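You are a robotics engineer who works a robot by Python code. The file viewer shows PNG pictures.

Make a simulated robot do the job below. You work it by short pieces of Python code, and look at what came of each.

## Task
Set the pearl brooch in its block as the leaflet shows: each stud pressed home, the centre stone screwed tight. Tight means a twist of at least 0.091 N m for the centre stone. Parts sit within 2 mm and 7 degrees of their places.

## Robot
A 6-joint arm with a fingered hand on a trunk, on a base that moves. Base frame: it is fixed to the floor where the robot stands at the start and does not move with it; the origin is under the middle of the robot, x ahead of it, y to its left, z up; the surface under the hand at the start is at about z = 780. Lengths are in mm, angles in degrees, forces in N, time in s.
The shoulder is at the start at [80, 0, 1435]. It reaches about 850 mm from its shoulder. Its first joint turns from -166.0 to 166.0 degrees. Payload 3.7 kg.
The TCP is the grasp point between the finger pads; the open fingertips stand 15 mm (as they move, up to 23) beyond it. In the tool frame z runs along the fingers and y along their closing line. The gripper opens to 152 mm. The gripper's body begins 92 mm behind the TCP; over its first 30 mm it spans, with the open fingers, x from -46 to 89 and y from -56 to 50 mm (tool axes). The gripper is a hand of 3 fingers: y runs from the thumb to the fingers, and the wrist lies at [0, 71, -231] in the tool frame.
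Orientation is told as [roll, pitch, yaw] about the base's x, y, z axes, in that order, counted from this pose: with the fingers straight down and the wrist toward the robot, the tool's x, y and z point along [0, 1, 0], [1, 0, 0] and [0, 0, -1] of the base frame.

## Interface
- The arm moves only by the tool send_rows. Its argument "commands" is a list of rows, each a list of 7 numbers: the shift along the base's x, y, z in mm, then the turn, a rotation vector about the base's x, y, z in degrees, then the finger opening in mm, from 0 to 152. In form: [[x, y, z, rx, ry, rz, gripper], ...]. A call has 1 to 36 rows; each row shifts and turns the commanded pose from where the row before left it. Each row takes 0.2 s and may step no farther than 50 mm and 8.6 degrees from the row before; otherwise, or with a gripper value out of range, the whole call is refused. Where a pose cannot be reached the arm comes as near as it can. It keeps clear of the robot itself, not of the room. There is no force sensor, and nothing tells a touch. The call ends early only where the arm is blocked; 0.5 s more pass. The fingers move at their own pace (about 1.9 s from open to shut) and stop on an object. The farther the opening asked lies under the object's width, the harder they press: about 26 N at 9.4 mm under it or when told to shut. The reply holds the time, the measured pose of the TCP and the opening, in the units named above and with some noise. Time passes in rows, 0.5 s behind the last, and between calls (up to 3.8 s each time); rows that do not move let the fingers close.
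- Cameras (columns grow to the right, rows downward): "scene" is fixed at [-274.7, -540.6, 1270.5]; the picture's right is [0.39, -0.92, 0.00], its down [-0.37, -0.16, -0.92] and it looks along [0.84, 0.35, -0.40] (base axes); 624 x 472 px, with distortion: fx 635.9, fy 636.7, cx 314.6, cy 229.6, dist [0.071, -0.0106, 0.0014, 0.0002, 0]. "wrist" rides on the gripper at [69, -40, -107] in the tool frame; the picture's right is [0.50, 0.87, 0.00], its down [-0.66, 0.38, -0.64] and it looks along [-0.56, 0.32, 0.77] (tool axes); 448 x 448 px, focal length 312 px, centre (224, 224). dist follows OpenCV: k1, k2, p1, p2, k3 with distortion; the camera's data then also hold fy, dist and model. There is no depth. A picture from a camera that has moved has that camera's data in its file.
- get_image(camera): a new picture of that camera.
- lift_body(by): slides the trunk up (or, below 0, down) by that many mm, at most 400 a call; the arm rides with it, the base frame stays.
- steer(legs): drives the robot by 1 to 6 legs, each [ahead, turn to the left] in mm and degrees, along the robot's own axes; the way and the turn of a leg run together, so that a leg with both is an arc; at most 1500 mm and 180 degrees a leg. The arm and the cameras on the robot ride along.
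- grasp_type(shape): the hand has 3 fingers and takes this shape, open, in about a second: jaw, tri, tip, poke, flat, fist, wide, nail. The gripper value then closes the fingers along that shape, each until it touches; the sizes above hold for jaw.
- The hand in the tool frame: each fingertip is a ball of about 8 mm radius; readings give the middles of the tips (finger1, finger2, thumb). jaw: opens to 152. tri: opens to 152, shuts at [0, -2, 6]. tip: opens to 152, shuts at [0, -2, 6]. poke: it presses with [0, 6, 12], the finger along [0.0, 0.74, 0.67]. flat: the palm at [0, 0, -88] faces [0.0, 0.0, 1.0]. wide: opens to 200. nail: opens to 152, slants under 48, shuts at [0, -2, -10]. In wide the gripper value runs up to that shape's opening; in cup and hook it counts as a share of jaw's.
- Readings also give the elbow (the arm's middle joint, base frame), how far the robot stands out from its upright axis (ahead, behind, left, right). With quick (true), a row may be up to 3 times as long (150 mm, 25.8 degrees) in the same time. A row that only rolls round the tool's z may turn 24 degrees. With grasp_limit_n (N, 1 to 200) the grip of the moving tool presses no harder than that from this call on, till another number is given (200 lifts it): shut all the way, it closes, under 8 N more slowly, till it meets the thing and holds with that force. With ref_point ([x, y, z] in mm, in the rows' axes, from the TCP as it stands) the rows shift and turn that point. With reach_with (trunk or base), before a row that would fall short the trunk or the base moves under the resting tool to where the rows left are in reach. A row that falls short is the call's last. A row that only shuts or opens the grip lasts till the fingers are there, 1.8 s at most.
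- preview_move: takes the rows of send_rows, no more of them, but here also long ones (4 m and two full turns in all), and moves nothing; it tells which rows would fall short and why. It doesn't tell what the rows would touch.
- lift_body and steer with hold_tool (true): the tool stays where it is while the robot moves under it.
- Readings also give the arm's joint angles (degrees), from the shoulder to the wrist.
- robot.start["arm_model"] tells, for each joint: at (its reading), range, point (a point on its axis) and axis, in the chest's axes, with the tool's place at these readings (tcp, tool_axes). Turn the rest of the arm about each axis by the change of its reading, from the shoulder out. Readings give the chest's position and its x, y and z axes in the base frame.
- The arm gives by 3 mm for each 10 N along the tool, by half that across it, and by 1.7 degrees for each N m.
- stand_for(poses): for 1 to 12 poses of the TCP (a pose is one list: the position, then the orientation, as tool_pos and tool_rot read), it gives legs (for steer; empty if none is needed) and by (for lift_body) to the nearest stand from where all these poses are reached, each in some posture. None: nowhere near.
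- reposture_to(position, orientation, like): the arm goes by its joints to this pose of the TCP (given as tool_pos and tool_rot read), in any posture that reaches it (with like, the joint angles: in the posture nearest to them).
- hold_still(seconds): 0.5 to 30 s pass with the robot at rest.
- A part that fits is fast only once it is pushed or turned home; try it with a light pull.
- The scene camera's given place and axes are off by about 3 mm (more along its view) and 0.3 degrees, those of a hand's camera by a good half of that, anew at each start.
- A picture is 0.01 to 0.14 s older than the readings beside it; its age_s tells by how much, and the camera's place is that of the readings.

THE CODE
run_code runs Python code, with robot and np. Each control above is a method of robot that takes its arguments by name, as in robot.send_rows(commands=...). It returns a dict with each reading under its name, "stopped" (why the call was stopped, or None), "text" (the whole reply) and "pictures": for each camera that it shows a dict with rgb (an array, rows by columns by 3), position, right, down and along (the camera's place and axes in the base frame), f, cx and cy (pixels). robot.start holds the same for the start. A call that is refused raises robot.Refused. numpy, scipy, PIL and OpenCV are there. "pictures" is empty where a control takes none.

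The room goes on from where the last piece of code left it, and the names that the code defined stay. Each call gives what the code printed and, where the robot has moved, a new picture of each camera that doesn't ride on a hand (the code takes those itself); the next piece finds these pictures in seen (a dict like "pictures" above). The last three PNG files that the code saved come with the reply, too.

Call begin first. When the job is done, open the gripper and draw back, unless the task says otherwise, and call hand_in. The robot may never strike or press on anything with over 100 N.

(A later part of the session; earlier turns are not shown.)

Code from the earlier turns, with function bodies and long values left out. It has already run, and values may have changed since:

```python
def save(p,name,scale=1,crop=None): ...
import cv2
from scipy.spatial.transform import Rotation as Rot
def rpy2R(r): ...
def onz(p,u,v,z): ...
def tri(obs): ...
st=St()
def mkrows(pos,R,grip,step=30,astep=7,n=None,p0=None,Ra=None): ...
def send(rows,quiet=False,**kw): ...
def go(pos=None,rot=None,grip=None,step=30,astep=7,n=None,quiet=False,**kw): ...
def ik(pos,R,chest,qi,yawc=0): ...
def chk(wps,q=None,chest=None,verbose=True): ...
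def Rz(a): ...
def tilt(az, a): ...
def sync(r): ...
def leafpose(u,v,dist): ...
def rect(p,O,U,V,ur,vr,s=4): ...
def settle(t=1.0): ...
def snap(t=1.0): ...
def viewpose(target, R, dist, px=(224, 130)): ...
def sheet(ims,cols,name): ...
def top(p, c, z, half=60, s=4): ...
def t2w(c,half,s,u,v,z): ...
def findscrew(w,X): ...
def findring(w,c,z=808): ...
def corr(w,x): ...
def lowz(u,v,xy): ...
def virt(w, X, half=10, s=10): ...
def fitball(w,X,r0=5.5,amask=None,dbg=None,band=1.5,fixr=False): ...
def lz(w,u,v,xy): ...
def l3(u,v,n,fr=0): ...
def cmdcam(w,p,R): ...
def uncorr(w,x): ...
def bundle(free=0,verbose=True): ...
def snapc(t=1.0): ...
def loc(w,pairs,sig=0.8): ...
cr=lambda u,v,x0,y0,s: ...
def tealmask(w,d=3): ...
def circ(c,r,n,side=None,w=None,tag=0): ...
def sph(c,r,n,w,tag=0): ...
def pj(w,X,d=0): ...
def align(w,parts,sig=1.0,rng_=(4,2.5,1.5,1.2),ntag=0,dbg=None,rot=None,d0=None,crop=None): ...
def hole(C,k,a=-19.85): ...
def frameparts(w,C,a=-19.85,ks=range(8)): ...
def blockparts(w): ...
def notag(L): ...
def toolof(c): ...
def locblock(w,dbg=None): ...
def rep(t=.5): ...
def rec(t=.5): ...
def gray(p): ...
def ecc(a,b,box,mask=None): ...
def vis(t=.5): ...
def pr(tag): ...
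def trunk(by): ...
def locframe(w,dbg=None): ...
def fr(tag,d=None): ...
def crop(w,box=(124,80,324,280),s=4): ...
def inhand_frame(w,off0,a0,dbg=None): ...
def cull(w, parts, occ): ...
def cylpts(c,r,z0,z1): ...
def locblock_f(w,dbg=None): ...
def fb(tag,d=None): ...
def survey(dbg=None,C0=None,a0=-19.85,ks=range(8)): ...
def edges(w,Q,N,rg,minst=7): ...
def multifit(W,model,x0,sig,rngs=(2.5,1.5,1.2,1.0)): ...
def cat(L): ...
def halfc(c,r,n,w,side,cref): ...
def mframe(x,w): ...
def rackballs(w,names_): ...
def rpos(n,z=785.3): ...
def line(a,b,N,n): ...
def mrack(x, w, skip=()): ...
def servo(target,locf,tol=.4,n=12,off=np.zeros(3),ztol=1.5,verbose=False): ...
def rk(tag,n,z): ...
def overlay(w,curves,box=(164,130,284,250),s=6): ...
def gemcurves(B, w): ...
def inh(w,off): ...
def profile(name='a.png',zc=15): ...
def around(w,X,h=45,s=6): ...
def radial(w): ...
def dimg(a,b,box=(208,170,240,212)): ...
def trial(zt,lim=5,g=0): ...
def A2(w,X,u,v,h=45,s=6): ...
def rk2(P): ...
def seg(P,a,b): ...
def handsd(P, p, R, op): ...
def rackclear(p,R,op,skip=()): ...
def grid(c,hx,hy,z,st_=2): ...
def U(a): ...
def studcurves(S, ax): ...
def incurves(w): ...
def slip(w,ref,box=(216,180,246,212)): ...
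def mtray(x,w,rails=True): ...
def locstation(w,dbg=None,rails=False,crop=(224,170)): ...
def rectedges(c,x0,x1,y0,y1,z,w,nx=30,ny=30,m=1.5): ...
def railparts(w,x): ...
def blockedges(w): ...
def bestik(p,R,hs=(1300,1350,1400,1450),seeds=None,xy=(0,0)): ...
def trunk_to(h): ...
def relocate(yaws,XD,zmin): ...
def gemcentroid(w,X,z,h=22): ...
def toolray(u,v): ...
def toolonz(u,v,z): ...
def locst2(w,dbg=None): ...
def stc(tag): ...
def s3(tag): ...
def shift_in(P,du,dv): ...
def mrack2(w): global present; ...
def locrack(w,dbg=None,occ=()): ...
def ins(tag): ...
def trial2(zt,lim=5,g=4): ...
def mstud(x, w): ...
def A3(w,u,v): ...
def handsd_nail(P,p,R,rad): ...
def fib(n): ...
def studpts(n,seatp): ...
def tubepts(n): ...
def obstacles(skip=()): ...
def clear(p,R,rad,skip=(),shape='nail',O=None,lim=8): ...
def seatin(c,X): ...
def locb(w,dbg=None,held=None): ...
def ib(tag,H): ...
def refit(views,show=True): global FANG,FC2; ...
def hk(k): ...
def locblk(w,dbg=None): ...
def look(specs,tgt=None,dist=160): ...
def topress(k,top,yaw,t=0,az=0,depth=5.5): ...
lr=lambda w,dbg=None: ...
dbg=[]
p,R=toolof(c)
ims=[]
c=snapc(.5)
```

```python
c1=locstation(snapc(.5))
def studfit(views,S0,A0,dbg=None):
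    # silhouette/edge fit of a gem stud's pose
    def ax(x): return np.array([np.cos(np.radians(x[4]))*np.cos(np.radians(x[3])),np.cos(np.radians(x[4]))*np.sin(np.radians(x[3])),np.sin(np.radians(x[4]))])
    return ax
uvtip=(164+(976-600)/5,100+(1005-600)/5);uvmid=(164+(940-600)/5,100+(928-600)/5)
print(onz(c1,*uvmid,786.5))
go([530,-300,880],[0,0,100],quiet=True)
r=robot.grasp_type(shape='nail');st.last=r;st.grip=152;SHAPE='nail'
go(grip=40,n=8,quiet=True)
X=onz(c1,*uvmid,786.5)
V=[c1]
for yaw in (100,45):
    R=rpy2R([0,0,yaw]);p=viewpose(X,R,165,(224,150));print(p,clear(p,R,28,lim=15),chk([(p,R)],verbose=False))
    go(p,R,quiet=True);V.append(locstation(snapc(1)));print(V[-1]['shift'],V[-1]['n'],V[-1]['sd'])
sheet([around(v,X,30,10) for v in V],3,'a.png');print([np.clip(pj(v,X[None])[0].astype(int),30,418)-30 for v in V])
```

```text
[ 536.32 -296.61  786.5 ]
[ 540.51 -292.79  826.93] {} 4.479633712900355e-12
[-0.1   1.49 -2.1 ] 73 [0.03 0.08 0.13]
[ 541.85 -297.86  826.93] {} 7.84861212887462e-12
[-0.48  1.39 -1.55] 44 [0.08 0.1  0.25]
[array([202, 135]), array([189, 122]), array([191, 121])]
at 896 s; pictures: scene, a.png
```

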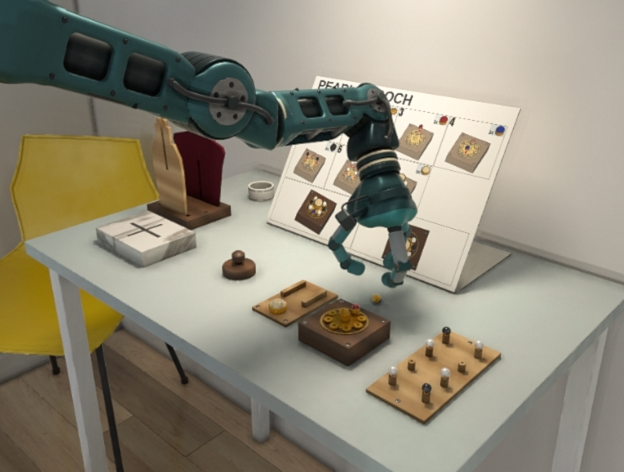

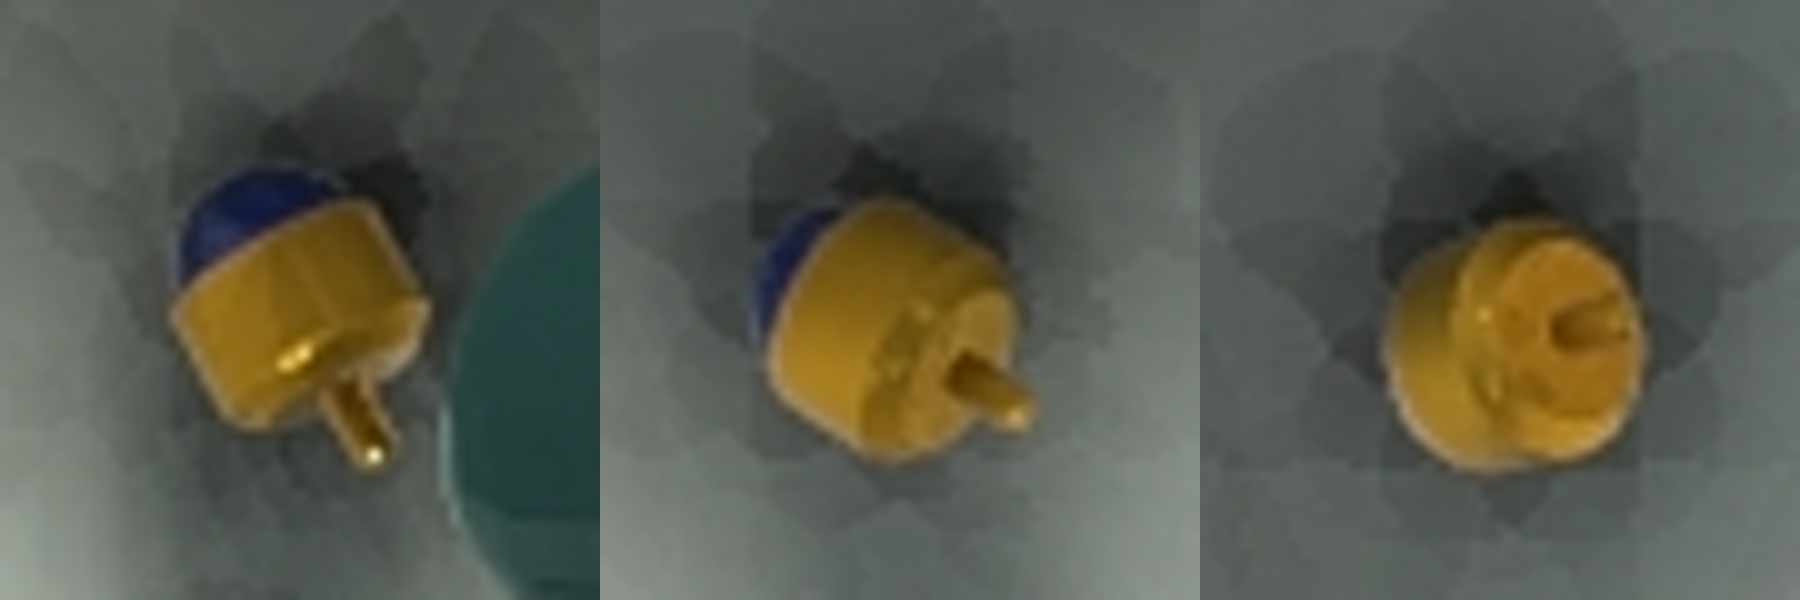

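```python
o=[(202,135),(189,122),(191,121)]
def px(i,u,v): return (o[i][0]+(u-600*i+.5)/10-.5,o[i][1]+(v+.5)/10-.5)
tip,e1=tri([(V[0],*px(0,378,460)),(V[1],*px(1,1025,412)),(V[2],*px(2,1620,315))])
seat,e2=tri([(V[0],*px(0,335,370)),(V[1],*px(1,958,370)),(V[2],*px(2,1566,328))])
print(tip,e1,seat,e2);a=tip-seat;print(np.linalg.norm(a),np.degrees(np.arctan2(a[1],a[0])),np.degrees(np.arcsin(a[2]/np.linalg.norm(a))))
AXS=-a/np.linalg.norm(a);SEAT=seat
sheet([overlay(v,studcurves(SEAT,AXS),(*oo,oo[0]+60,oo[1]+60),10) for v,oo in zip(V,o)],3,'a.png')
print(np.concatenate(studcurves(SEAT,AXS))[:,2].min(),SEAT+AXS*4.6)
```

```text
[ 534.11 -290.73  793.34] [0.59, 0.1, 0.56] [ 535.84 -293.83  789.67] [0.97, 0.34, 0.66]
5.112998518915079 119.11151114818028 45.9046486615724
779.1635417782146 [ 537.4  -296.63  786.37]
at 896 s; pictures: a.png
```

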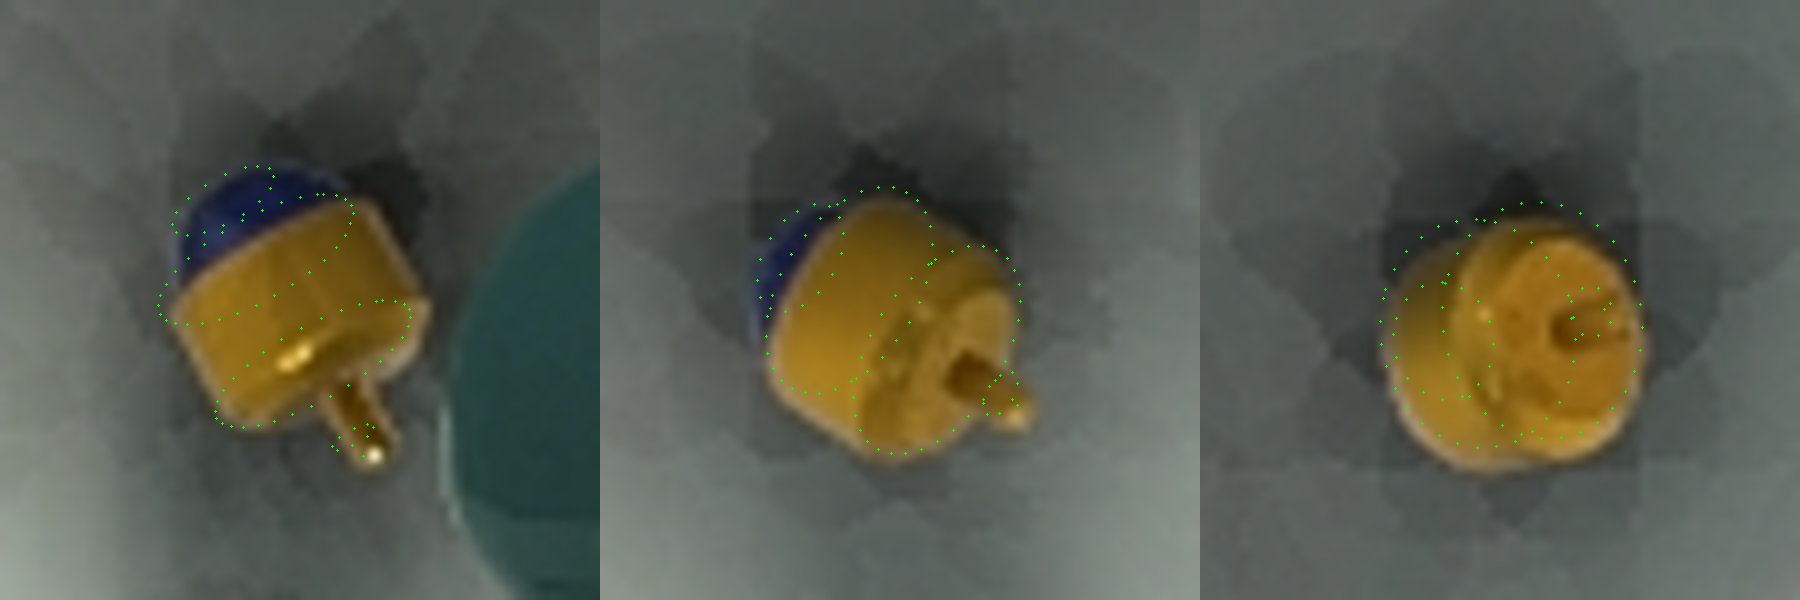

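```python
az=127;R=rpy2R([0,0,az]);S0=np.array([535.9,-293.5,789.7])
p0=S0+U(az)*6;p0[2]=788.7
LOOSE=np.concatenate(studcurves(SEAT,AXS))
print(clear(p0,R,23,lim=12),chk([(p0+[0,0,15],R),(p0+U(az)*14,R)]))
go(p0+[0,0,14],R,grip=30,quiet=True)
c,e=servo(p0+[0,0,12],locstation,tol=.7,n=5);ims=[overlay(c,studcurves(SEAT,AXS),(164,130,284,250),5)]
trunk(-12+e[2]);c=locstation(snapc(.5));print(toolof(c)[0]-p0);ims.append(overlay(c,studcurves(SEAT,AXS),(164,130,284,250),5))
for i in range(4):
    go(st.pos+U(az)*3.3,n=2,quiet=True);c=locstation(snapc(.5));print(toolof(c)[0]-p0);ims.append(crop(c,(164,130,284,250),5))
sheet(ims,3,'a.png')
```

```text
[ 532. -289.  804.] [  0.   0. 127.] q [  30.   32.    0.   75.  -16.  -71. -156.] worst 0.0
[ 524. -278.  789.] [  0.   0. 127.] q [  29.   29.    0.   77.  -16.  -70. -155.] worst 0.0
{'block': 0.9, 'loose': 3.0, 'set0': 7.1, 'table': 10.8, 'frame': 11.9} 1.62557575458734e-11
bad fix [-1.44  4.84 -3.47]
bad fix [-1.9   4.94 -3.  ]
servo 5 err [ 0.23 -2.62  2.07] n 68 med 0.19 sd [0.04 0.13 0.11] 
[-0.62 -0.08  2.02]
[-1.65  1.59  2.09]
[-4.02  6.93  0.67]
[-5.37  3.97  3.55]
[-4.46  9.59  2.1 ]
at 909 s; pictures: scene, a.png
```

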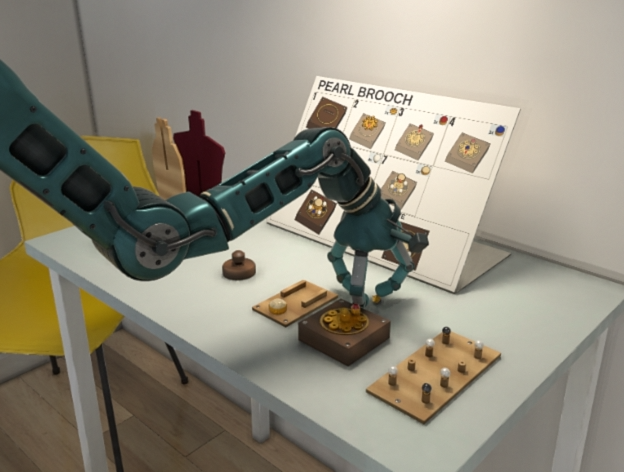

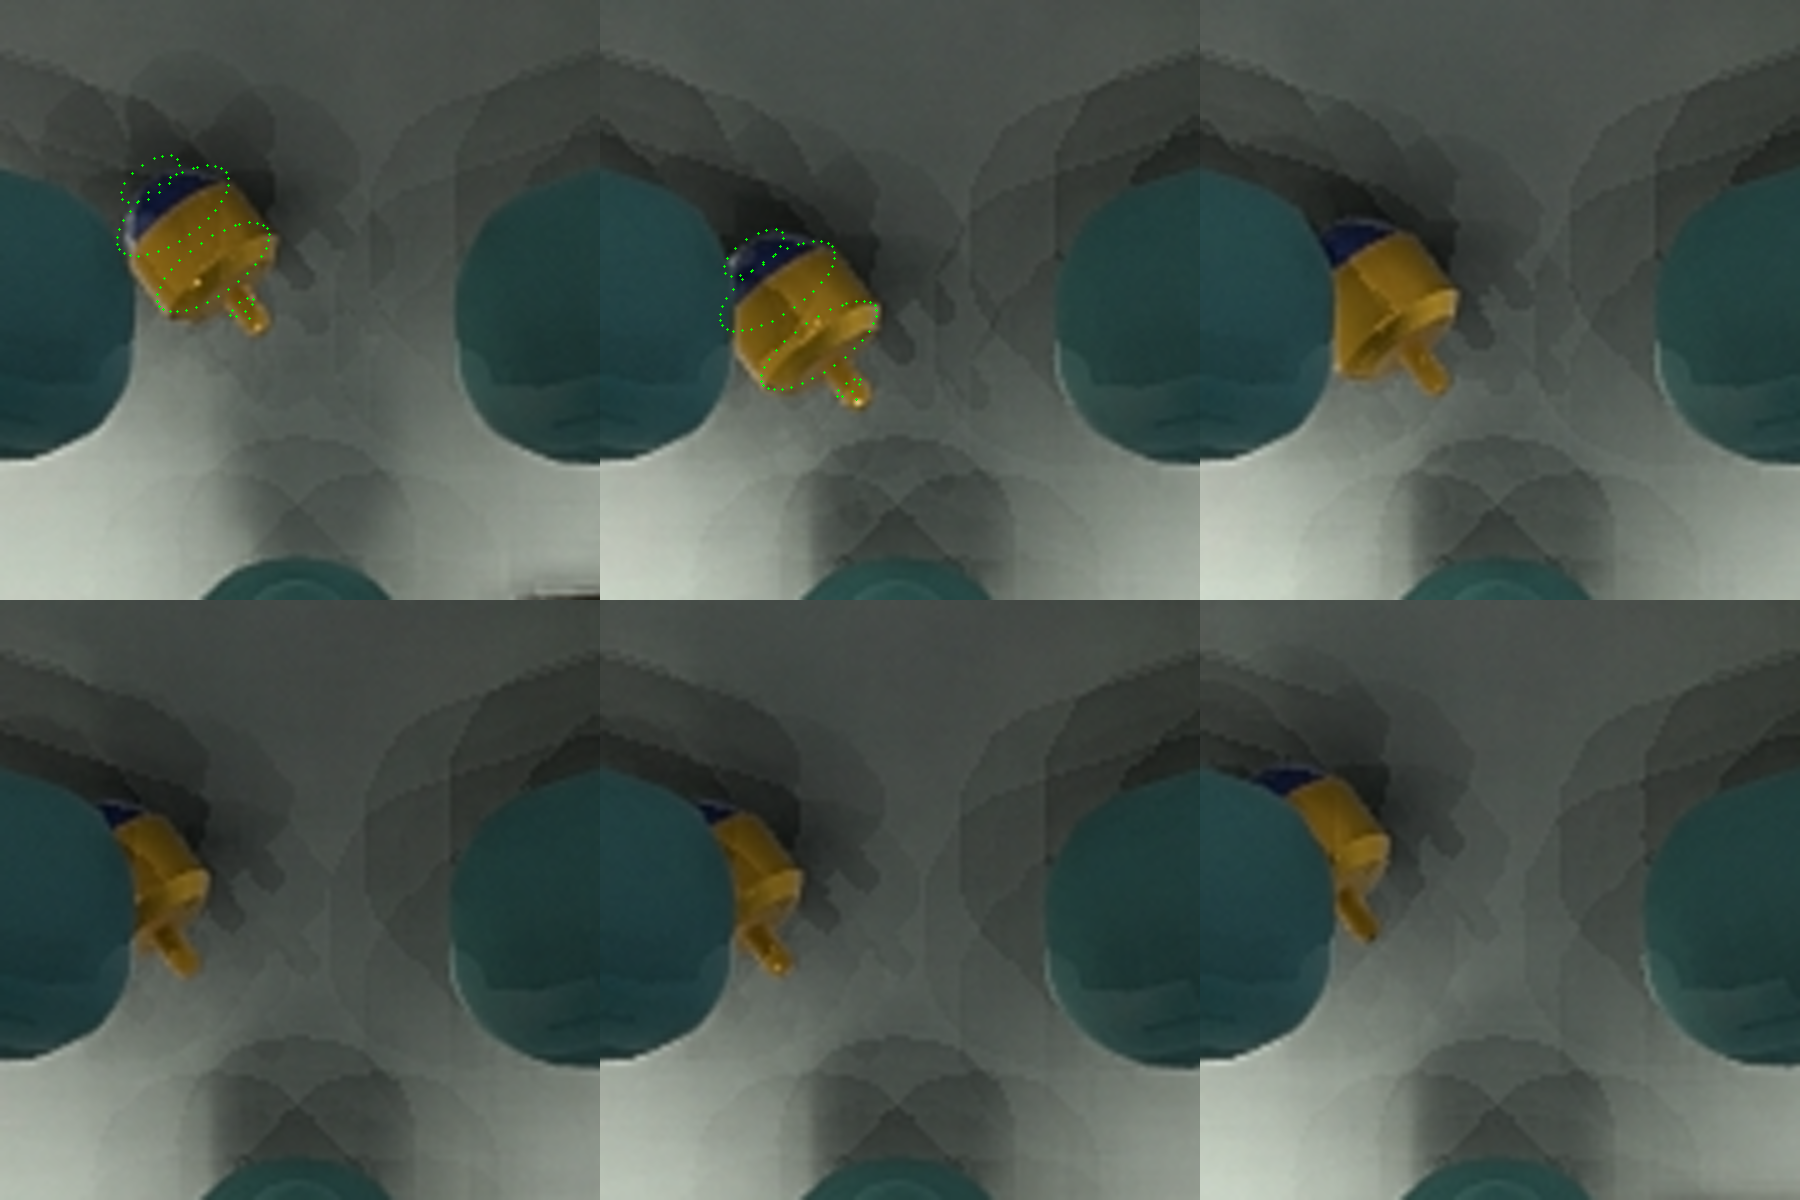

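```python
print(c['tips'],radial(c))
go(st.pos-U(az)*12,n=4,quiet=True);c=snapc(.5);print(radial(c));ims=[crop(c,(164,130,284,250),6)]
trunk(45)
go(st.pos+[0,0,15],[0,0,95],quiet=True)
dbg=[];c=locblk(snapc(1),dbg);print(c['shift'],c['n'],c['med']);ims.append(dbg[0])
sheet(ims,2,'a.png');save(c,'b.png',2)
```

```text
[[ 19.6  11.6  -9.7]
 [-20.2  11.6 -10.4]
 [  0.5 -22.8 -10.5]] [22.78 23.29 22.81]
[24.58 23.29 22.81]
[-0.76  1.6  -0.69] 99 0.16865835069623153
at 915 s; pictures: scene, a.png, b.png
```

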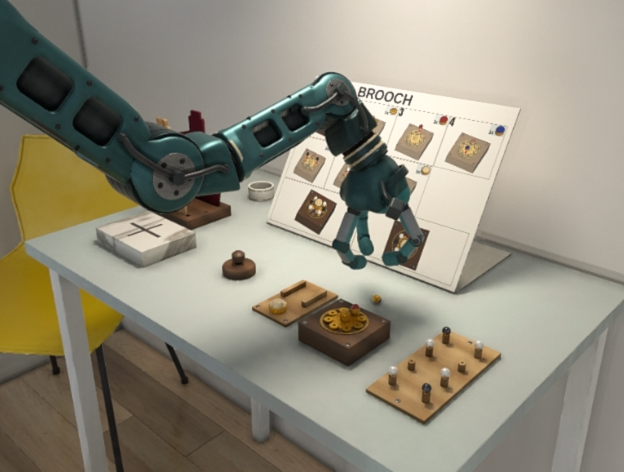

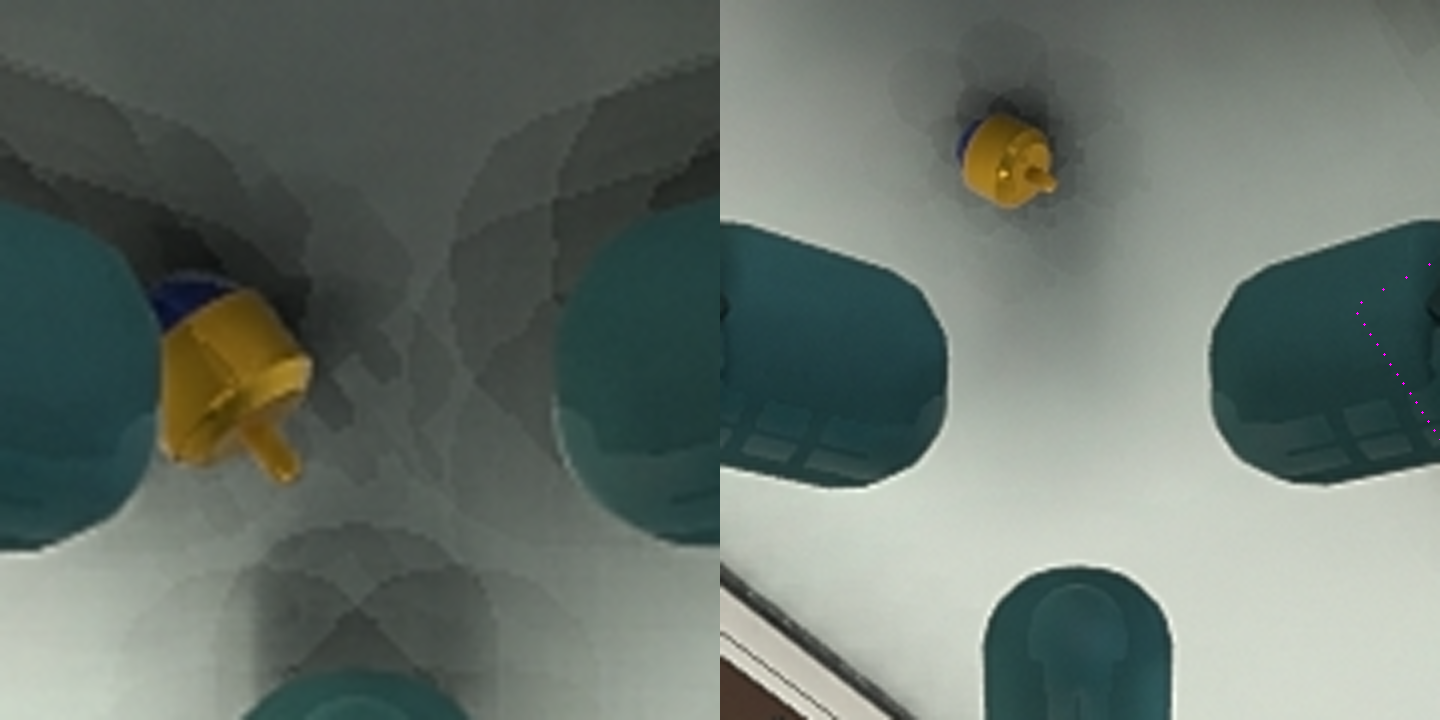

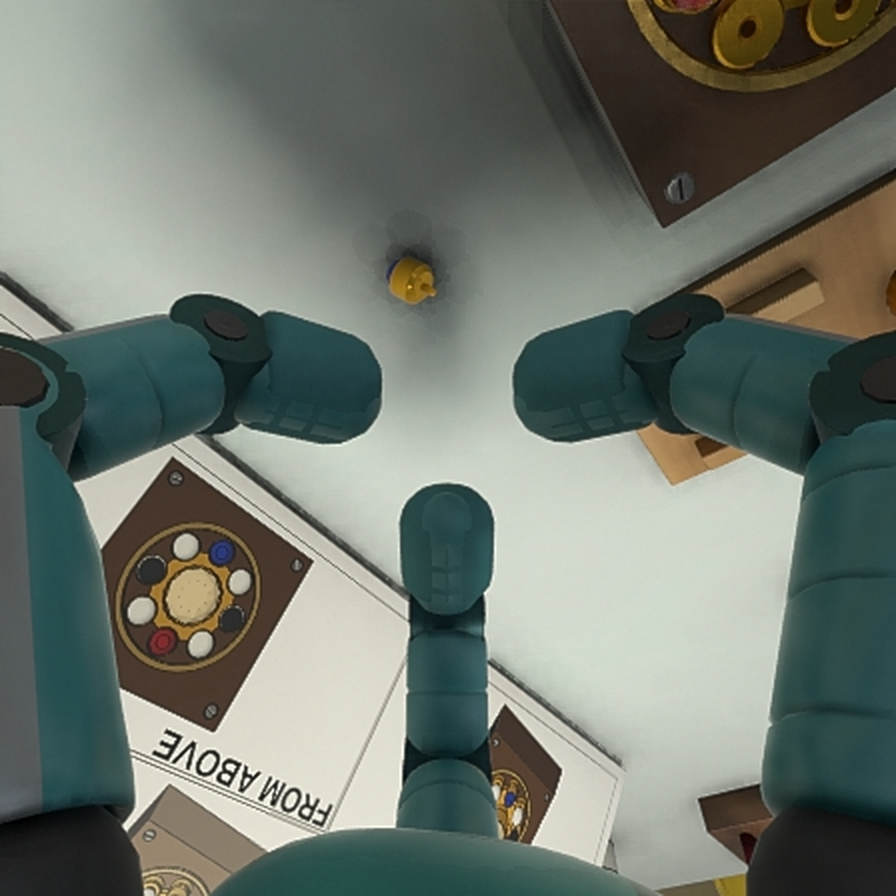

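```python
def gate(wps,rad,skip=(),lim=2.5,p0=None,R0=None,shape=None):
    O=obstacles(skip);p=st.pos if p0 is None else p0;R=st.R if R0 is None else R0;worst={}
    for pos,Rn in wps:
        Rn=rpy2R(Rn) if np.ndim(Rn)==1 else Rn
        for row in mkrows(pos,Rn,0,4,3,p0=p,Ra=R):
            p=p+row[:3];R=Rot.from_rotvec(row[3:6],degrees=True).as_matrix()@R
            for k,v in clear(p,R,rad,skip,shape or SHAPE,O,lim=10).items(): worst[k]=min(v,worst.get(k,99))
    print('gate',worst)
    assert all(v>=lim for v in worst.values()),'too close'
def meanpos(n=8):
    return np.mean([robot.hold_still(seconds=.5)['tool_pos'] for i in range(n)],0)
Xs=onz(c,*(np.array([1004-720,161])/4+[224-90,190-90]),786.4);print(Xs)
R=rpy2R([0,0,45]);p0=np.r_[(S0-U(127)*1)[:2],780+12-2.3]
gate([(p0+[0,0,45],R),(p0,R),(p0+U(127)*9,R)],8,skip=['loose']);print(chk([(p0+[0,0,45],R),(p0,R)]))
go(p0+[0,0,45],R,grip=0,quiet=True,grasp_limit_n=10);go(p0+[0,0,10],step=10,quiet=True)
c=locstation(snapc(.5));print(toolof(c)[0]-st.pos,c['n'],c['sd'],meanpos(5)-st.pos)
sheet([overlay(c,studcurves(SEAT,AXS),(164,130,284,250),6)],1,'a.png')
```

```text
[ 538.6  -296.65  786.4 ]
gate {}
[ 537. -294.  835.] [ 0.  0. 45.] q [ 26.  62.   0.  13. -37. -91. -66.] worst 0.1
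[ 537. -294.  790.] [ 0.  0. 45.] q [ 26.  58.   0.  13. -37. -85. -63.] worst 12.4
12.417335403915757
[-1.    1.11 31.6 ] 90 [0.09 0.06 0.32] [-2.1  0.8 33.8]
at 920 s; pictures: scene, a.png
```

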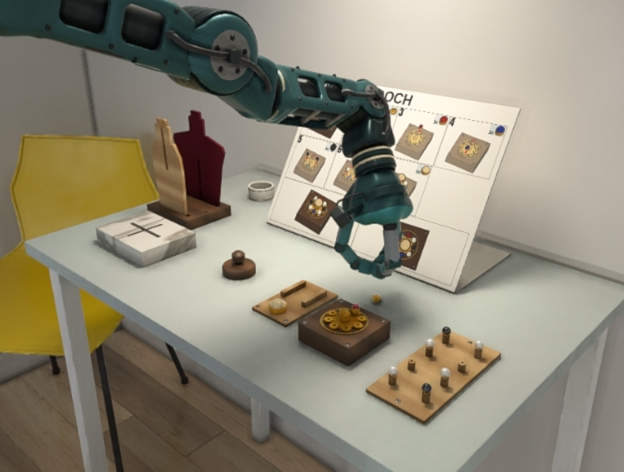

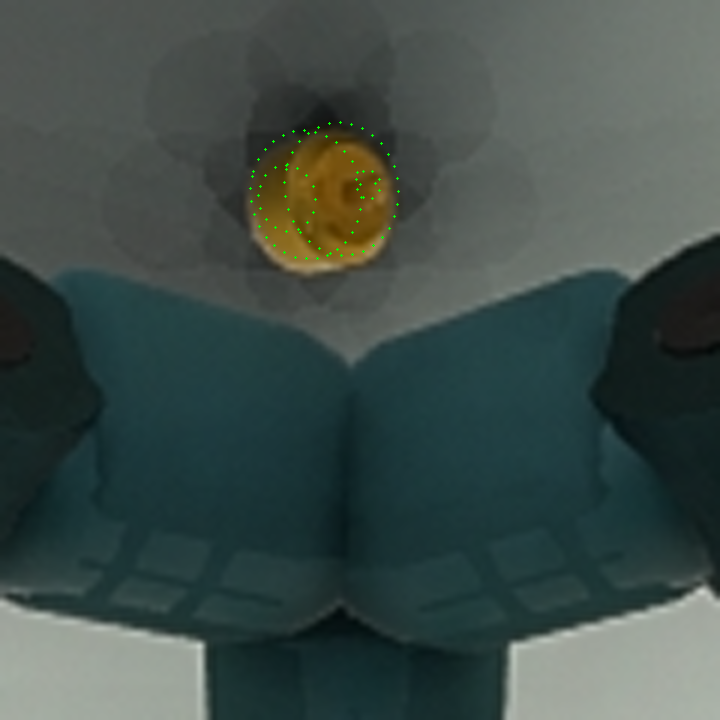

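```python
trunk_to(1235)
_send0=send
def send(rows,quiet=False,**kw):
    r=_send0(rows,quiet=quiet,**kw)
    d=np.array(r['tool_pos'])-st.pos
    if np.linalg.norm(d)>9:
        print('OFF',d,r['text'][:400]);st.pos=np.array(r['tool_pos']);st.R=rpy2R(r['tool_rot']);raise RuntimeError('pose off')
    return r
def plan(wps,rad,skip=(),lim=2.5):
    gate(wps,rad,skip,lim);e=chk(wps,verbose=False);assert e<1,('reach',e)
R=rpy2R([0,0,45])
plan([(p0+[0,0,10],R),(p0,R),(p0+U(127)*9,R)],8,skip=['loose'])
go(p0+[0,0,10],R,step=10,quiet=True)
c=locstation(snapc(.5));print(toolof(c)[0]-st.pos,c['n'],c['sd'],meanpos(5)-st.pos)
sheet([overlay(c,studcurves(SEAT,AXS),(164,130,284,250),6)],1,'a.png')
```

```text
trunk [-0.0, 0.5, 1287.8] tool moved [ 2.1 -0.3 -1.8] None [25.9, 67.2, 0.0, 2.5, -37.3, -86.2, -62.4] [376.5, -144.9, 1187.1]
gate {}
Traceback (most recent call last):
  File "code118", line 13, in <module>
    plan([(p0+[0,0,10],R),(p0,R),(p0+U(127)*9,R)],8,skip=['loose'])
    ~~~~^^^^^^^^^^^^^^^^^^^^^^^^^^^^^^^^^^^^^^^^^^^^^^^^^^^^^^^^^^^
  File "code118", line 11, in plan
    gate(wps,rad,skip,lim);e=chk(wps,verbose=False);assert e<1,('reach',e)
                                                           ^^^
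AssertionError: ('reach', np.float64(10.540785884033054))
at 922 s; pictures: scene
```

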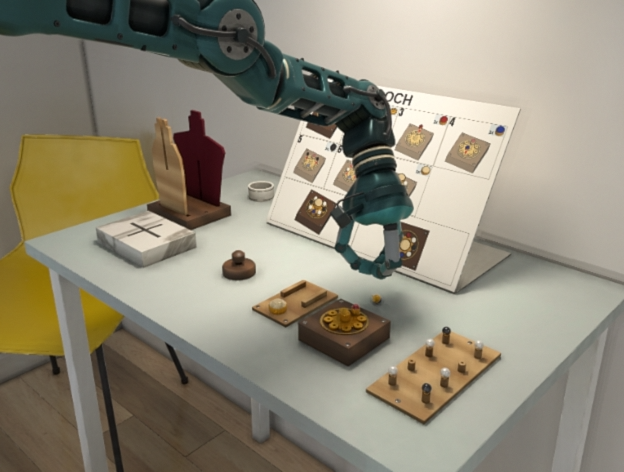

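```python
R=rpy2R([0,0,45])
go(np.r_[p0[:2]-[8,-4],875],R,step=12,quiet=True);print(st.last['joint angles'],st.last['tool_pos'])
trunk(-52);print(st.last['chest position'],st.last['tool_pos'])
plan([(p0+[0,0,10],R),(p0,R),(p0+U(127)*9,R)],8,skip=['loose'])
go(p0+[0,0,10],R,step=10,quiet=True)
c=locstation(snapc(.5));print(toolof(c)[0]-st.pos,c['n'],c['sd'],meanpos(5)-st.pos,st.last['joint angles'])
sheet([overlay(c,studcurves(SEAT,AXS),(164,130,284,250),6)],1,'a.png')
```

```text
OFF [  8.1  -3.8 -38.6] time_s: 922.6
tool_pos: [536.6, -294.1, 836.4]
tool_rot: [-0.1, -0.3, 44.7]
opening: 0.1
shape: nail
fingertips: [[5.2, 3.4, -9.6], [-7.5, 3.1, -9.6], [0.2, -7.2, -9.1]]
joint angles: [25.8, 68.0, 0.0, 1.4, -37.3, -85.9, -62.2]
elbow: [378.5, -146.0, 1187.9]
out of reach, approached as far as the arm can: row 1 (row 1: joint 3 at its end (1 is at the shoulder); short by 8.0 mm and 0.0 degrees)
joi
Traceback (most recent call last):
  File "code119", line 3, in <module>
    go(np.r_[p0[:2]-[8,-4],875],R,step=12,quiet=True);print(st.last['joint angles'],st.last['tool_pos'])
    ~~^^^^^^^^^^^^^^^^^^^^^^^^^^^^^^^^^^^^^^^^^^^^^^^
  File "code3", line 26, in go
    return send(mkrows(pos,R,grip,step,astep,n),quiet=quiet,**kw)
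  File "code118", line 8, in send
    print('OFF',d,r['text'][:400]);st.pos=np.array(r['tool_pos']);st.R=rpy2R(r['tool_rot']);raise RuntimeError('pose off')
                                                                                            ^^^^^^^^^^^^^^^^^^^^^^^^^^^^^^
RuntimeError: pose off
at 923 s; pictures: scene
```

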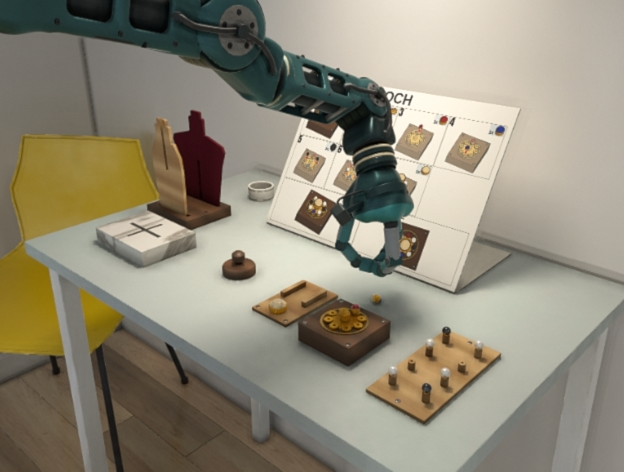

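```python
print(st.last['text'])
for d in ([-30,15,25],[-20,10,40],[0,0,40],[-40,20,0]):
    print(d,robot.preview_move(commands=[[*d,0,0,0,0]])['text'][:500])
print([ (j.get('range')) for j in robot.start['arm_model']['joints']] if 'joints' in robot.start['arm_model'] else robot.start['arm_model'])
```

```text
time_s: 922.6
tool_pos: [536.6, -294.1, 836.4]
tool_rot: [-0.1, -0.3, 44.7]
opening: 0.1
shape: nail
fingertips: [[5.2, 3.4, -9.6], [-7.5, 3.1, -9.6], [0.2, -7.2, -9.1]]
joint angles: [25.8, 68.0, 0.0, 1.4, -37.3, -85.9, -62.2]
elbow: [378.5, -146.0, 1187.9]
out of reach, approached as far as the arm can: row 1 (row 1: joint 3 at its end (1 is at the shoulder); short by 8.0 mm and 0.0 degrees)
joints allow a turn about the tool's z of: [0.0, 0.0]
trunk travel left (down, up): [-646.0, 194.0]
robot x, y, heading: [1.0, -0.7, -0.0]
stands out: [640.0, 268.0, 304.0, 348.0]
chest position: [-0.0, 0.5, 1287.7]
chest axes: [[1.0, 0.0, -0.0001], [0.0, 1.0, 0.0001], [0.0001, -0.0001, 1.0]]
[-30, 15, 25] would fall short: row 1 (row 1: joint 3 at its end (1 is at the shoulder); short by 42.0 mm and 0.0 degrees; another posture of the arm reaches the last pose; with reach_with the robot looks for a place from which the rows are in reach)
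fingertips at the last pose, as now bent (base frame): [[505.0, -274.0, 871.0], [514.0, -282.0, 870.0], [501.0, -284.0, 870.0]]
[-20, 10, 40] would fall short: row 1 (row 1: joint 3 at its end (1 is at the shoulder); short by 45.0 mm and 0.0 degrees; another posture of the arm reaches the last pose; with reach_with the robot looks for a place from which the rows are in reach)
fingertips at the last pose, as now bent (base frame): [[515.0, -279.0, 886.0], [524.0, -287.0, 885.0], [511.0, -289.0, 885.0]]
[0, 0, 40] would fall short: row 1 (row 1: joint 3 at its end (1 is at the shoulder); short by 32.0 mm and 0.0 degrees; another posture of the arm reaches the last pose; with reach_with the robot looks for a place from which the rows are in reach)
fingertips at the last pose, as now bent (base frame): [[535.0, -289.0, 886.0], [544.0, -297.0, 885.0], [531.0, -299.0, 885.0]]
[-40, 20, 0] would fall short: row 1 (row 1: joint 3 at its end (1 is at the shoulder); short by 44.0 mm and 0.0 degrees; another posture of the arm reaches the last pose; with reach_with the robot looks for a place from which the rows are in reach)
fingertips at the last pose, as now bent (base frame): [[495.0, -269.0, 846.0], [504.0, -277.0, 845.0], [491.0, -279.0, 845.0]]
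{'at': [28.22, 77.56, 0.0, 2.29, -19.61, -115.09, -30.92], 'range': [[-164.0, 164.0], [-66.0, 124.0], [0.0, 0.0], [2.0, 147.0], [-164.0, 164.0], [-115.0, 55.0], [-172.0, 172.0]], 'point': [[79.9, 0.2, 98.3], [79.9, 0.2, 0.1], [168.0, -47.1, -22.0], [380.3, -161.0, -39.2], [447.4, -197.1, -88.5], [601.8, -279.9, -119.8], [556.7, -279.9, -173.4]], 'axis': [[0.0, -0.0001, -1.0], [-0.4729, -0.8811, 0.0001], [0.0, 0.0, 0.0], [-0.4729, -0.8811, 0.0001], [0.8673, -0.4655, -0.1762], [-0.3934, -0.858, 0.3304], [-0.6439, 0.0006, -0.7651]], 'slides': [False, False, False, False, False, False, False], 'tcp': [530.7, -279.8, -350.3], 'tool_axes': [[0.0002, 1.0, 0.0006], [1.0, -0.0002, -0.0015], [-0.0015, 0.0006, -1.0]]}
at 923 s; pictures: scene
```

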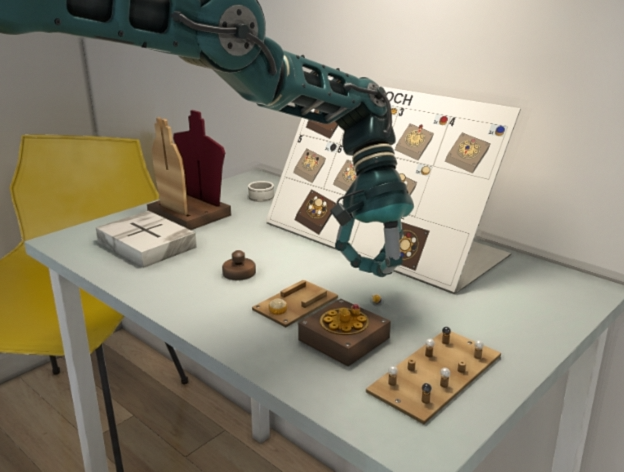

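```python
trunk(70)
ch=st.last['chest position'];tgt=np.array([520,-290,950.])
q,e=ik(tgt,rpy2R([0,0,45]),ch,[26,55,0,35,-38,-97,-70]);print(q,e)
r=robot.reposture_to(position=tgt.tolist(),orientation=[0,0,45],like=[float(x) for x in q]);sync(r);st.R=rpy2R([0,0,45]);print(r['joint angles'],r['chest position'])
```

```text
[  26.08   49.74    0.     52.17  -40.71 -111.24  -83.2 ] 9.393317661621561e-14
t 926.0 pos [519.7, -289.5, 950.2] rot [0.0, 0.1, 44.7] open 0.1 stop None J [26.1, 49.4, 0.0, 52.6, -40.8, -111.4, -83.1]
[26.1, 49.4, 0.0, 52.6, -40.8, -111.4, -83.1] [-0.1, 0.6, 1355.6]
at 926 s; pictures: scene
```

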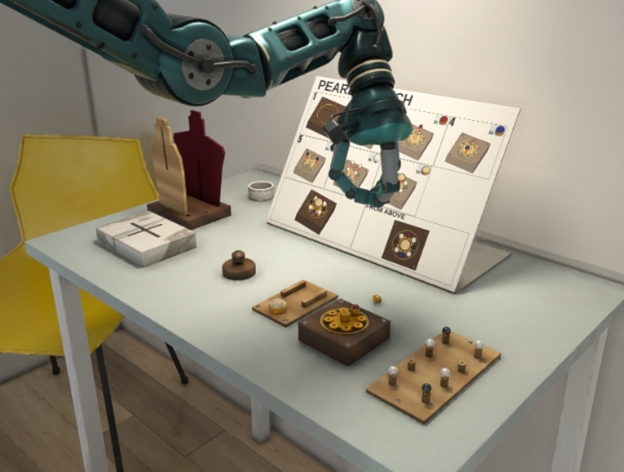

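```python
def reach(wps,dz=0):
    q=np.array(st.last['joint angles']);chest=np.array(st.last['chest position'])+[0,0,dz]
    p,R=st.pos+[0,0,dz],st.R;worst=0;el=q[3]
    for pos,rot in wps:
        Rn=rpy2R(rot) if np.ndim(rot)==1 else rot
        for row in mkrows(pos,Rn,0,40,8,p0=p,Ra=R):
            p=p+row[:3];R=Rot.from_rotvec(row[3:6],degrees=True).as_matrix()@R
            q,e=ik(p,R,chest,q,st.last['robot x, y, heading'][2]);worst=max(worst,e);el=min(el,q[3])
    return worst,el,q
_go0=go
def go(pos=None,rot=None,grip=None,step=30,astep=7,n=None,quiet=True,**kw):
    P=st.pos if pos is None else np.array(pos,float);R=st.R if rot is None else (rpy2R(rot) if np.ndim(rot)==1 else rot)
    if np.linalg.norm(P-st.pos)>4 or np.abs(R-st.R).max()>.02:
        w,el,q=reach([(P,R)]);assert w<1 and el>min(21,st.last['joint angles'][3]-1),('reach',w,el,q)
    return _go0(pos,rot,grip,step,astep,n,quiet,**kw)
def plan(wps,rad,skip=(),lim=2.5):
    gate(wps,rad,skip,lim);w,el,q=reach(wps);assert w<1 and el>21,('reach',w,el,q)
trunk(-125);print(st.pos,st.last['chest position'])
R=rpy2R([0,0,45])
plan([(p0+[0,0,10],R),(p0,R),(p0+U(127)*9,R)],8,skip=['loose'])
go(p0+[0,0,10],R,step=10,quiet=True)
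c=locstation(snapc(.5));print(toolof(c)[0]-st.pos,c['n'],c['sd'],meanpos(5)-st.pos,st.last['joint angles'])
sheet([overlay(c,studcurves(SEAT,AXS),(164,130,284,250),6)],1,'a.png')
```

```text
[ 519.7 -289.5  825.2] [-0.1, -0.7, 1231.7]
gate {}
[ 1.3  -0.22 -0.45] 79 [0.06 0.05 0.22] [ 1.4  -1.16  0.5 ] [25.8, 56.1, 0.0, 32.9, -38.3, -101.6, -74.2]
at 932 s; pictures: scene, a.png
```

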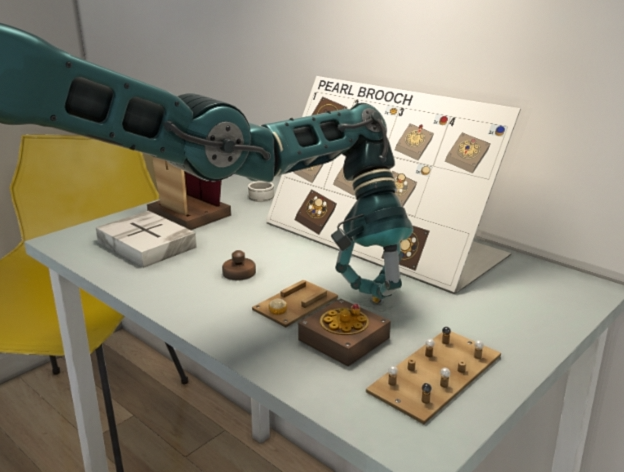

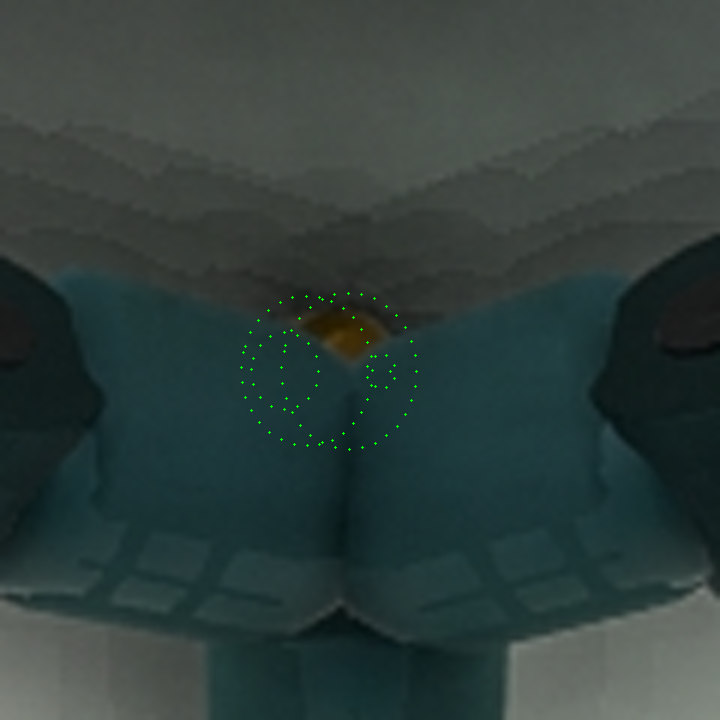

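```python
for by in (-6,-2,-2):
    trunk(by);c=locstation(snapc(.5));print(toolof(c)[0]-st.pos,toolof(c)[0][2]+2.3-780,c['tips'][:,2],radial(c))
go(st.pos+U(127)*6,n=6);c=locstation(snapc(.5));print(toolof(c)[0]-st.pos,toolof(c)[0][2]+2.3-780,c['tips'][:,2],radial(c))
trunk(35);c=locstation(snapc(1))
sheet([overlay(c,studcurves(SEAT,AXS),(164,100,284,220),6)],1,'a.png')
```

```text
[ 1.35 -0.41 -0.7 ] 15.299061769488958 [-9.6 -9.6 -9.1] [6.21 8.12 7.2 ]
[ 1.27 -0.47  0.59] 14.590897297065112 [ -9.6  -9.6 -10.6] [6.21 8.12 6.51]
[ 1.71 -0.6   1.28] 13.281120914165626 [ -9.6  -9.9 -10.6] [6.21 8.46 6.51]
[ 1.36  0.39 -0.23] 11.770405707561963 [ -9.6  -9.9 -10.6] [6.21 8.46 6.51]
at 940 s; pictures: scene, a.png
```

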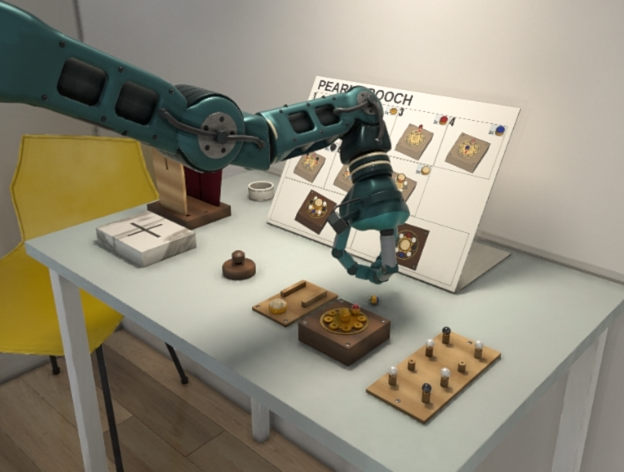

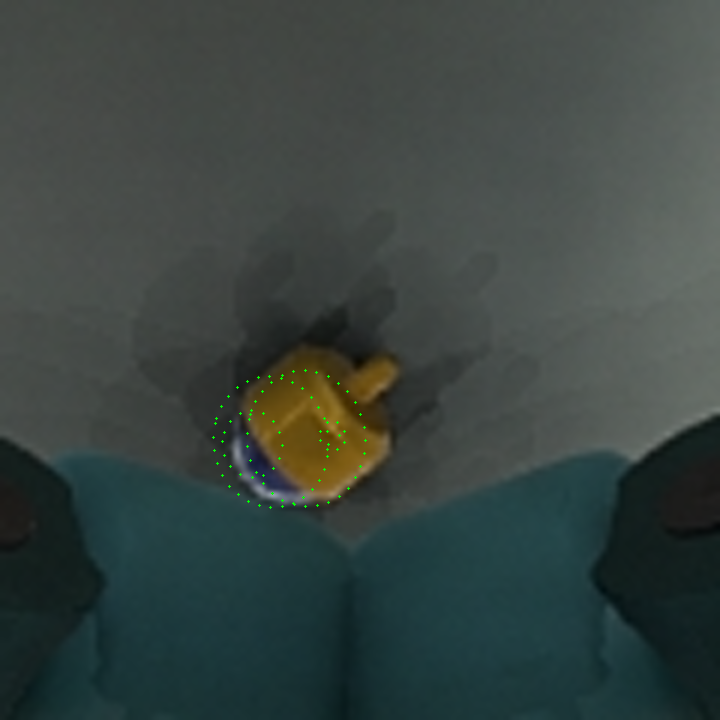

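```python
from scipy.optimize import minimize
def studmask(w,S,ax,box,s=6):
    M=np.zeros(((box[3]-box[1])*s,(box[2]-box[0])*s),np.uint8)
    ax=np.array(ax,float);u=np.cross(ax,[0.1,0.2,1.]);u/=np.linalg.norm(u);v=np.cross(ax,u);a=np.arange(0,6.28,.2)[:,None]
    ring=lambda h,r:(S+ax*h+r*(np.cos(a)*u+np.sin(a)*v))
    for grp in ([(0,4.3),(1.3,5.75),(7.9,5.75)],[(7.9,5.2),(10,4.4),(11.75,2.6)],[(0,1.2),(-3.8,1.2),(-4.5,.7)]):
        q=(pj(w,np.concatenate([ring(*g) for g in grp]))-box[:2]+.5)*s-.5
        cv2.fillConvexPoly(M,cv2.convexHull(np.round(q*16).astype(np.int32)),255,cv2.LINE_AA,4)
    return M/255.
def fitlying(w,M0,az0,zs,h=28,dbg=None):
    u,v=np.round(pj(w,np.array([np.r_[M0[:2],zs+5.75]]))[0]).astype(int);box=(u-h,v-h,u+h,v+h)
    im=crop(w,box,6).astype(float);s=im.sum(2)+20
    m=(((im[...,0]-im[...,2])/s>.1)|((im[...,2]-im[...,1])/s>.04)).astype(float)
    ok=~cv2.resize(tealmask(w,1)[box[1]:box[3],box[0]:box[2]].astype(np.uint8),None,fx=6,fy=6,interpolation=cv2.INTER_NEAREST).astype(bool)
    pose=lambda x:(np.r_[x[:2],zs+5.75]+U(x[2]*5)*4.6,-U(x[2]*5))
    f=lambda x:(np.abs(studmask(w,*pose(x),box)-m)*ok).sum()
    x0=np.r_[M0[:2],az0/5];x=minimize(f,x0,method='Nelder-Mead',options=dict(initial_simplex=x0+np.r_[[np.zeros(3)],np.eye(3)*1.5],xatol=.02,fatol=2)).x
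    if dbg is not None: dbg.append(overlay(w,studcurves(*pose(x)),box,10))
    return np.r_[x[:2],zs+5.75],x[2]*5,f(x)
dbg=[];M,azs,fe=fitlying(c,onz(c,164+310/6,100+425/6,785.75),118,780,dbg=dbg);print(M,azs,fe);sheet(dbg,1,'a.png')
for yaw in (0,10,20):
    R=rpy2R([0,0,yaw]);p=np.r_[M[:2],777.3]-U(yaw+120)*7
    print(yaw,bestik(p,R,(1140,1170,1200,1230),seeds=[[26,56,0,33,-38,-101,-50]]),clear(p,R,19,skip=['loose'],lim=15))
```

```text
[ 536.57 -293.78  785.75] 117.80697714531581 2170.164705882353
0 [(1140, [29, 74, 9, -21, -115, -33], np.float64(11.0)), (1170, [29, 69, 13, -20, -114, -32], np.float64(15.2)), (1200, [29, 66, 13, -20, -110, -31], np.float64(20.6)), (1230, [30, 64, 13, -19, -106, -30], np.float64(26.9))] {'table': -0.6, 'block': 3.6, 'set0': 14.5, 'frame': 14.9}
10 [(1140, [28, 72, 13, -26, -115, -43], np.float64(6.8)), (1170, [28, 69, 13, -25, -111, -42], np.float64(11.3)), (1200, [28, 66, 13, -25, -108, -40], np.float64(16.8)), (1230, [28, 64, 13, -24, -104, -38], np.float64(23.1))] {'table': -0.6, 'block': 7.2}
20 [(1140, [27, 72, 13, -31, -111, -52], np.float64(1.8)), (1170, [27, 69, 13, -30, -108, -50], np.float64(6.4)), (1200, [27, 66, 13, -29, -104, -48], np.float64(11.9)), (1230, [27, 63, 13, -29, -101, -47], np.float64(18.3))] {'table': -0.6, 'block': 12.6}
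at 940 s; pictures: a.png
```

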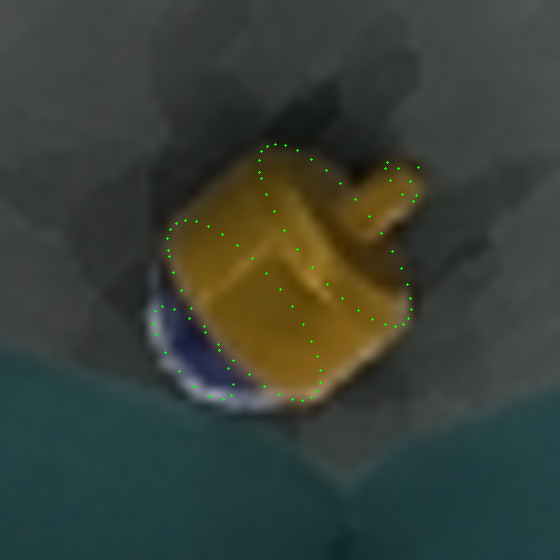

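```python
AZ=116;yaw=AZ-60;R=rpy2R([0,0,yaw])
pp=np.r_[M[:2],777.4]+U(AZ)*7.5
LOOSE=np.concatenate(studcurves(M+U(AZ)*4.6,-U(AZ)))
print(clear(pp,R,21,lim=15))
plan([(pp+[0,0,40],R),(pp+[0,0,16],R)],21)
go(pp+[0,0,40],R,grip=26);go(pp+[0,0,16],step=12)
ims=[]
for i in range(6):
    c=locstation(snapc(.5));dbg=[];M,azs,fe=fitlying(c,M,AZ,780,dbg=dbg);p,_=toolof(c)
    e=np.r_[M[:2],777.4]+U(AZ)*7.5-p;print(M,azs,fe,'e',e,c['n'],c['sd'],c['shift'])
    if np.hypot(*e[:2])<.8: break
    go(st.pos+np.r_[e[:2],0])
sheet([dbg[0]],1,'a.png');save(c,'b.png',2);print(radial(c))
```

```text
{'table': -0.5, 'loose': 4.2}
gate {'loose': 8.2}
[ 537.24 -294.23  785.75] 116.37747714706968 2722.674509803922 e [  0.19  -0.32 -16.41] 64 [0.07 0.06 0.21] [-0.78  0.83  1.55]
[21.08 21.2  20.91]
at 942 s; pictures: scene, a.png, b.png
```

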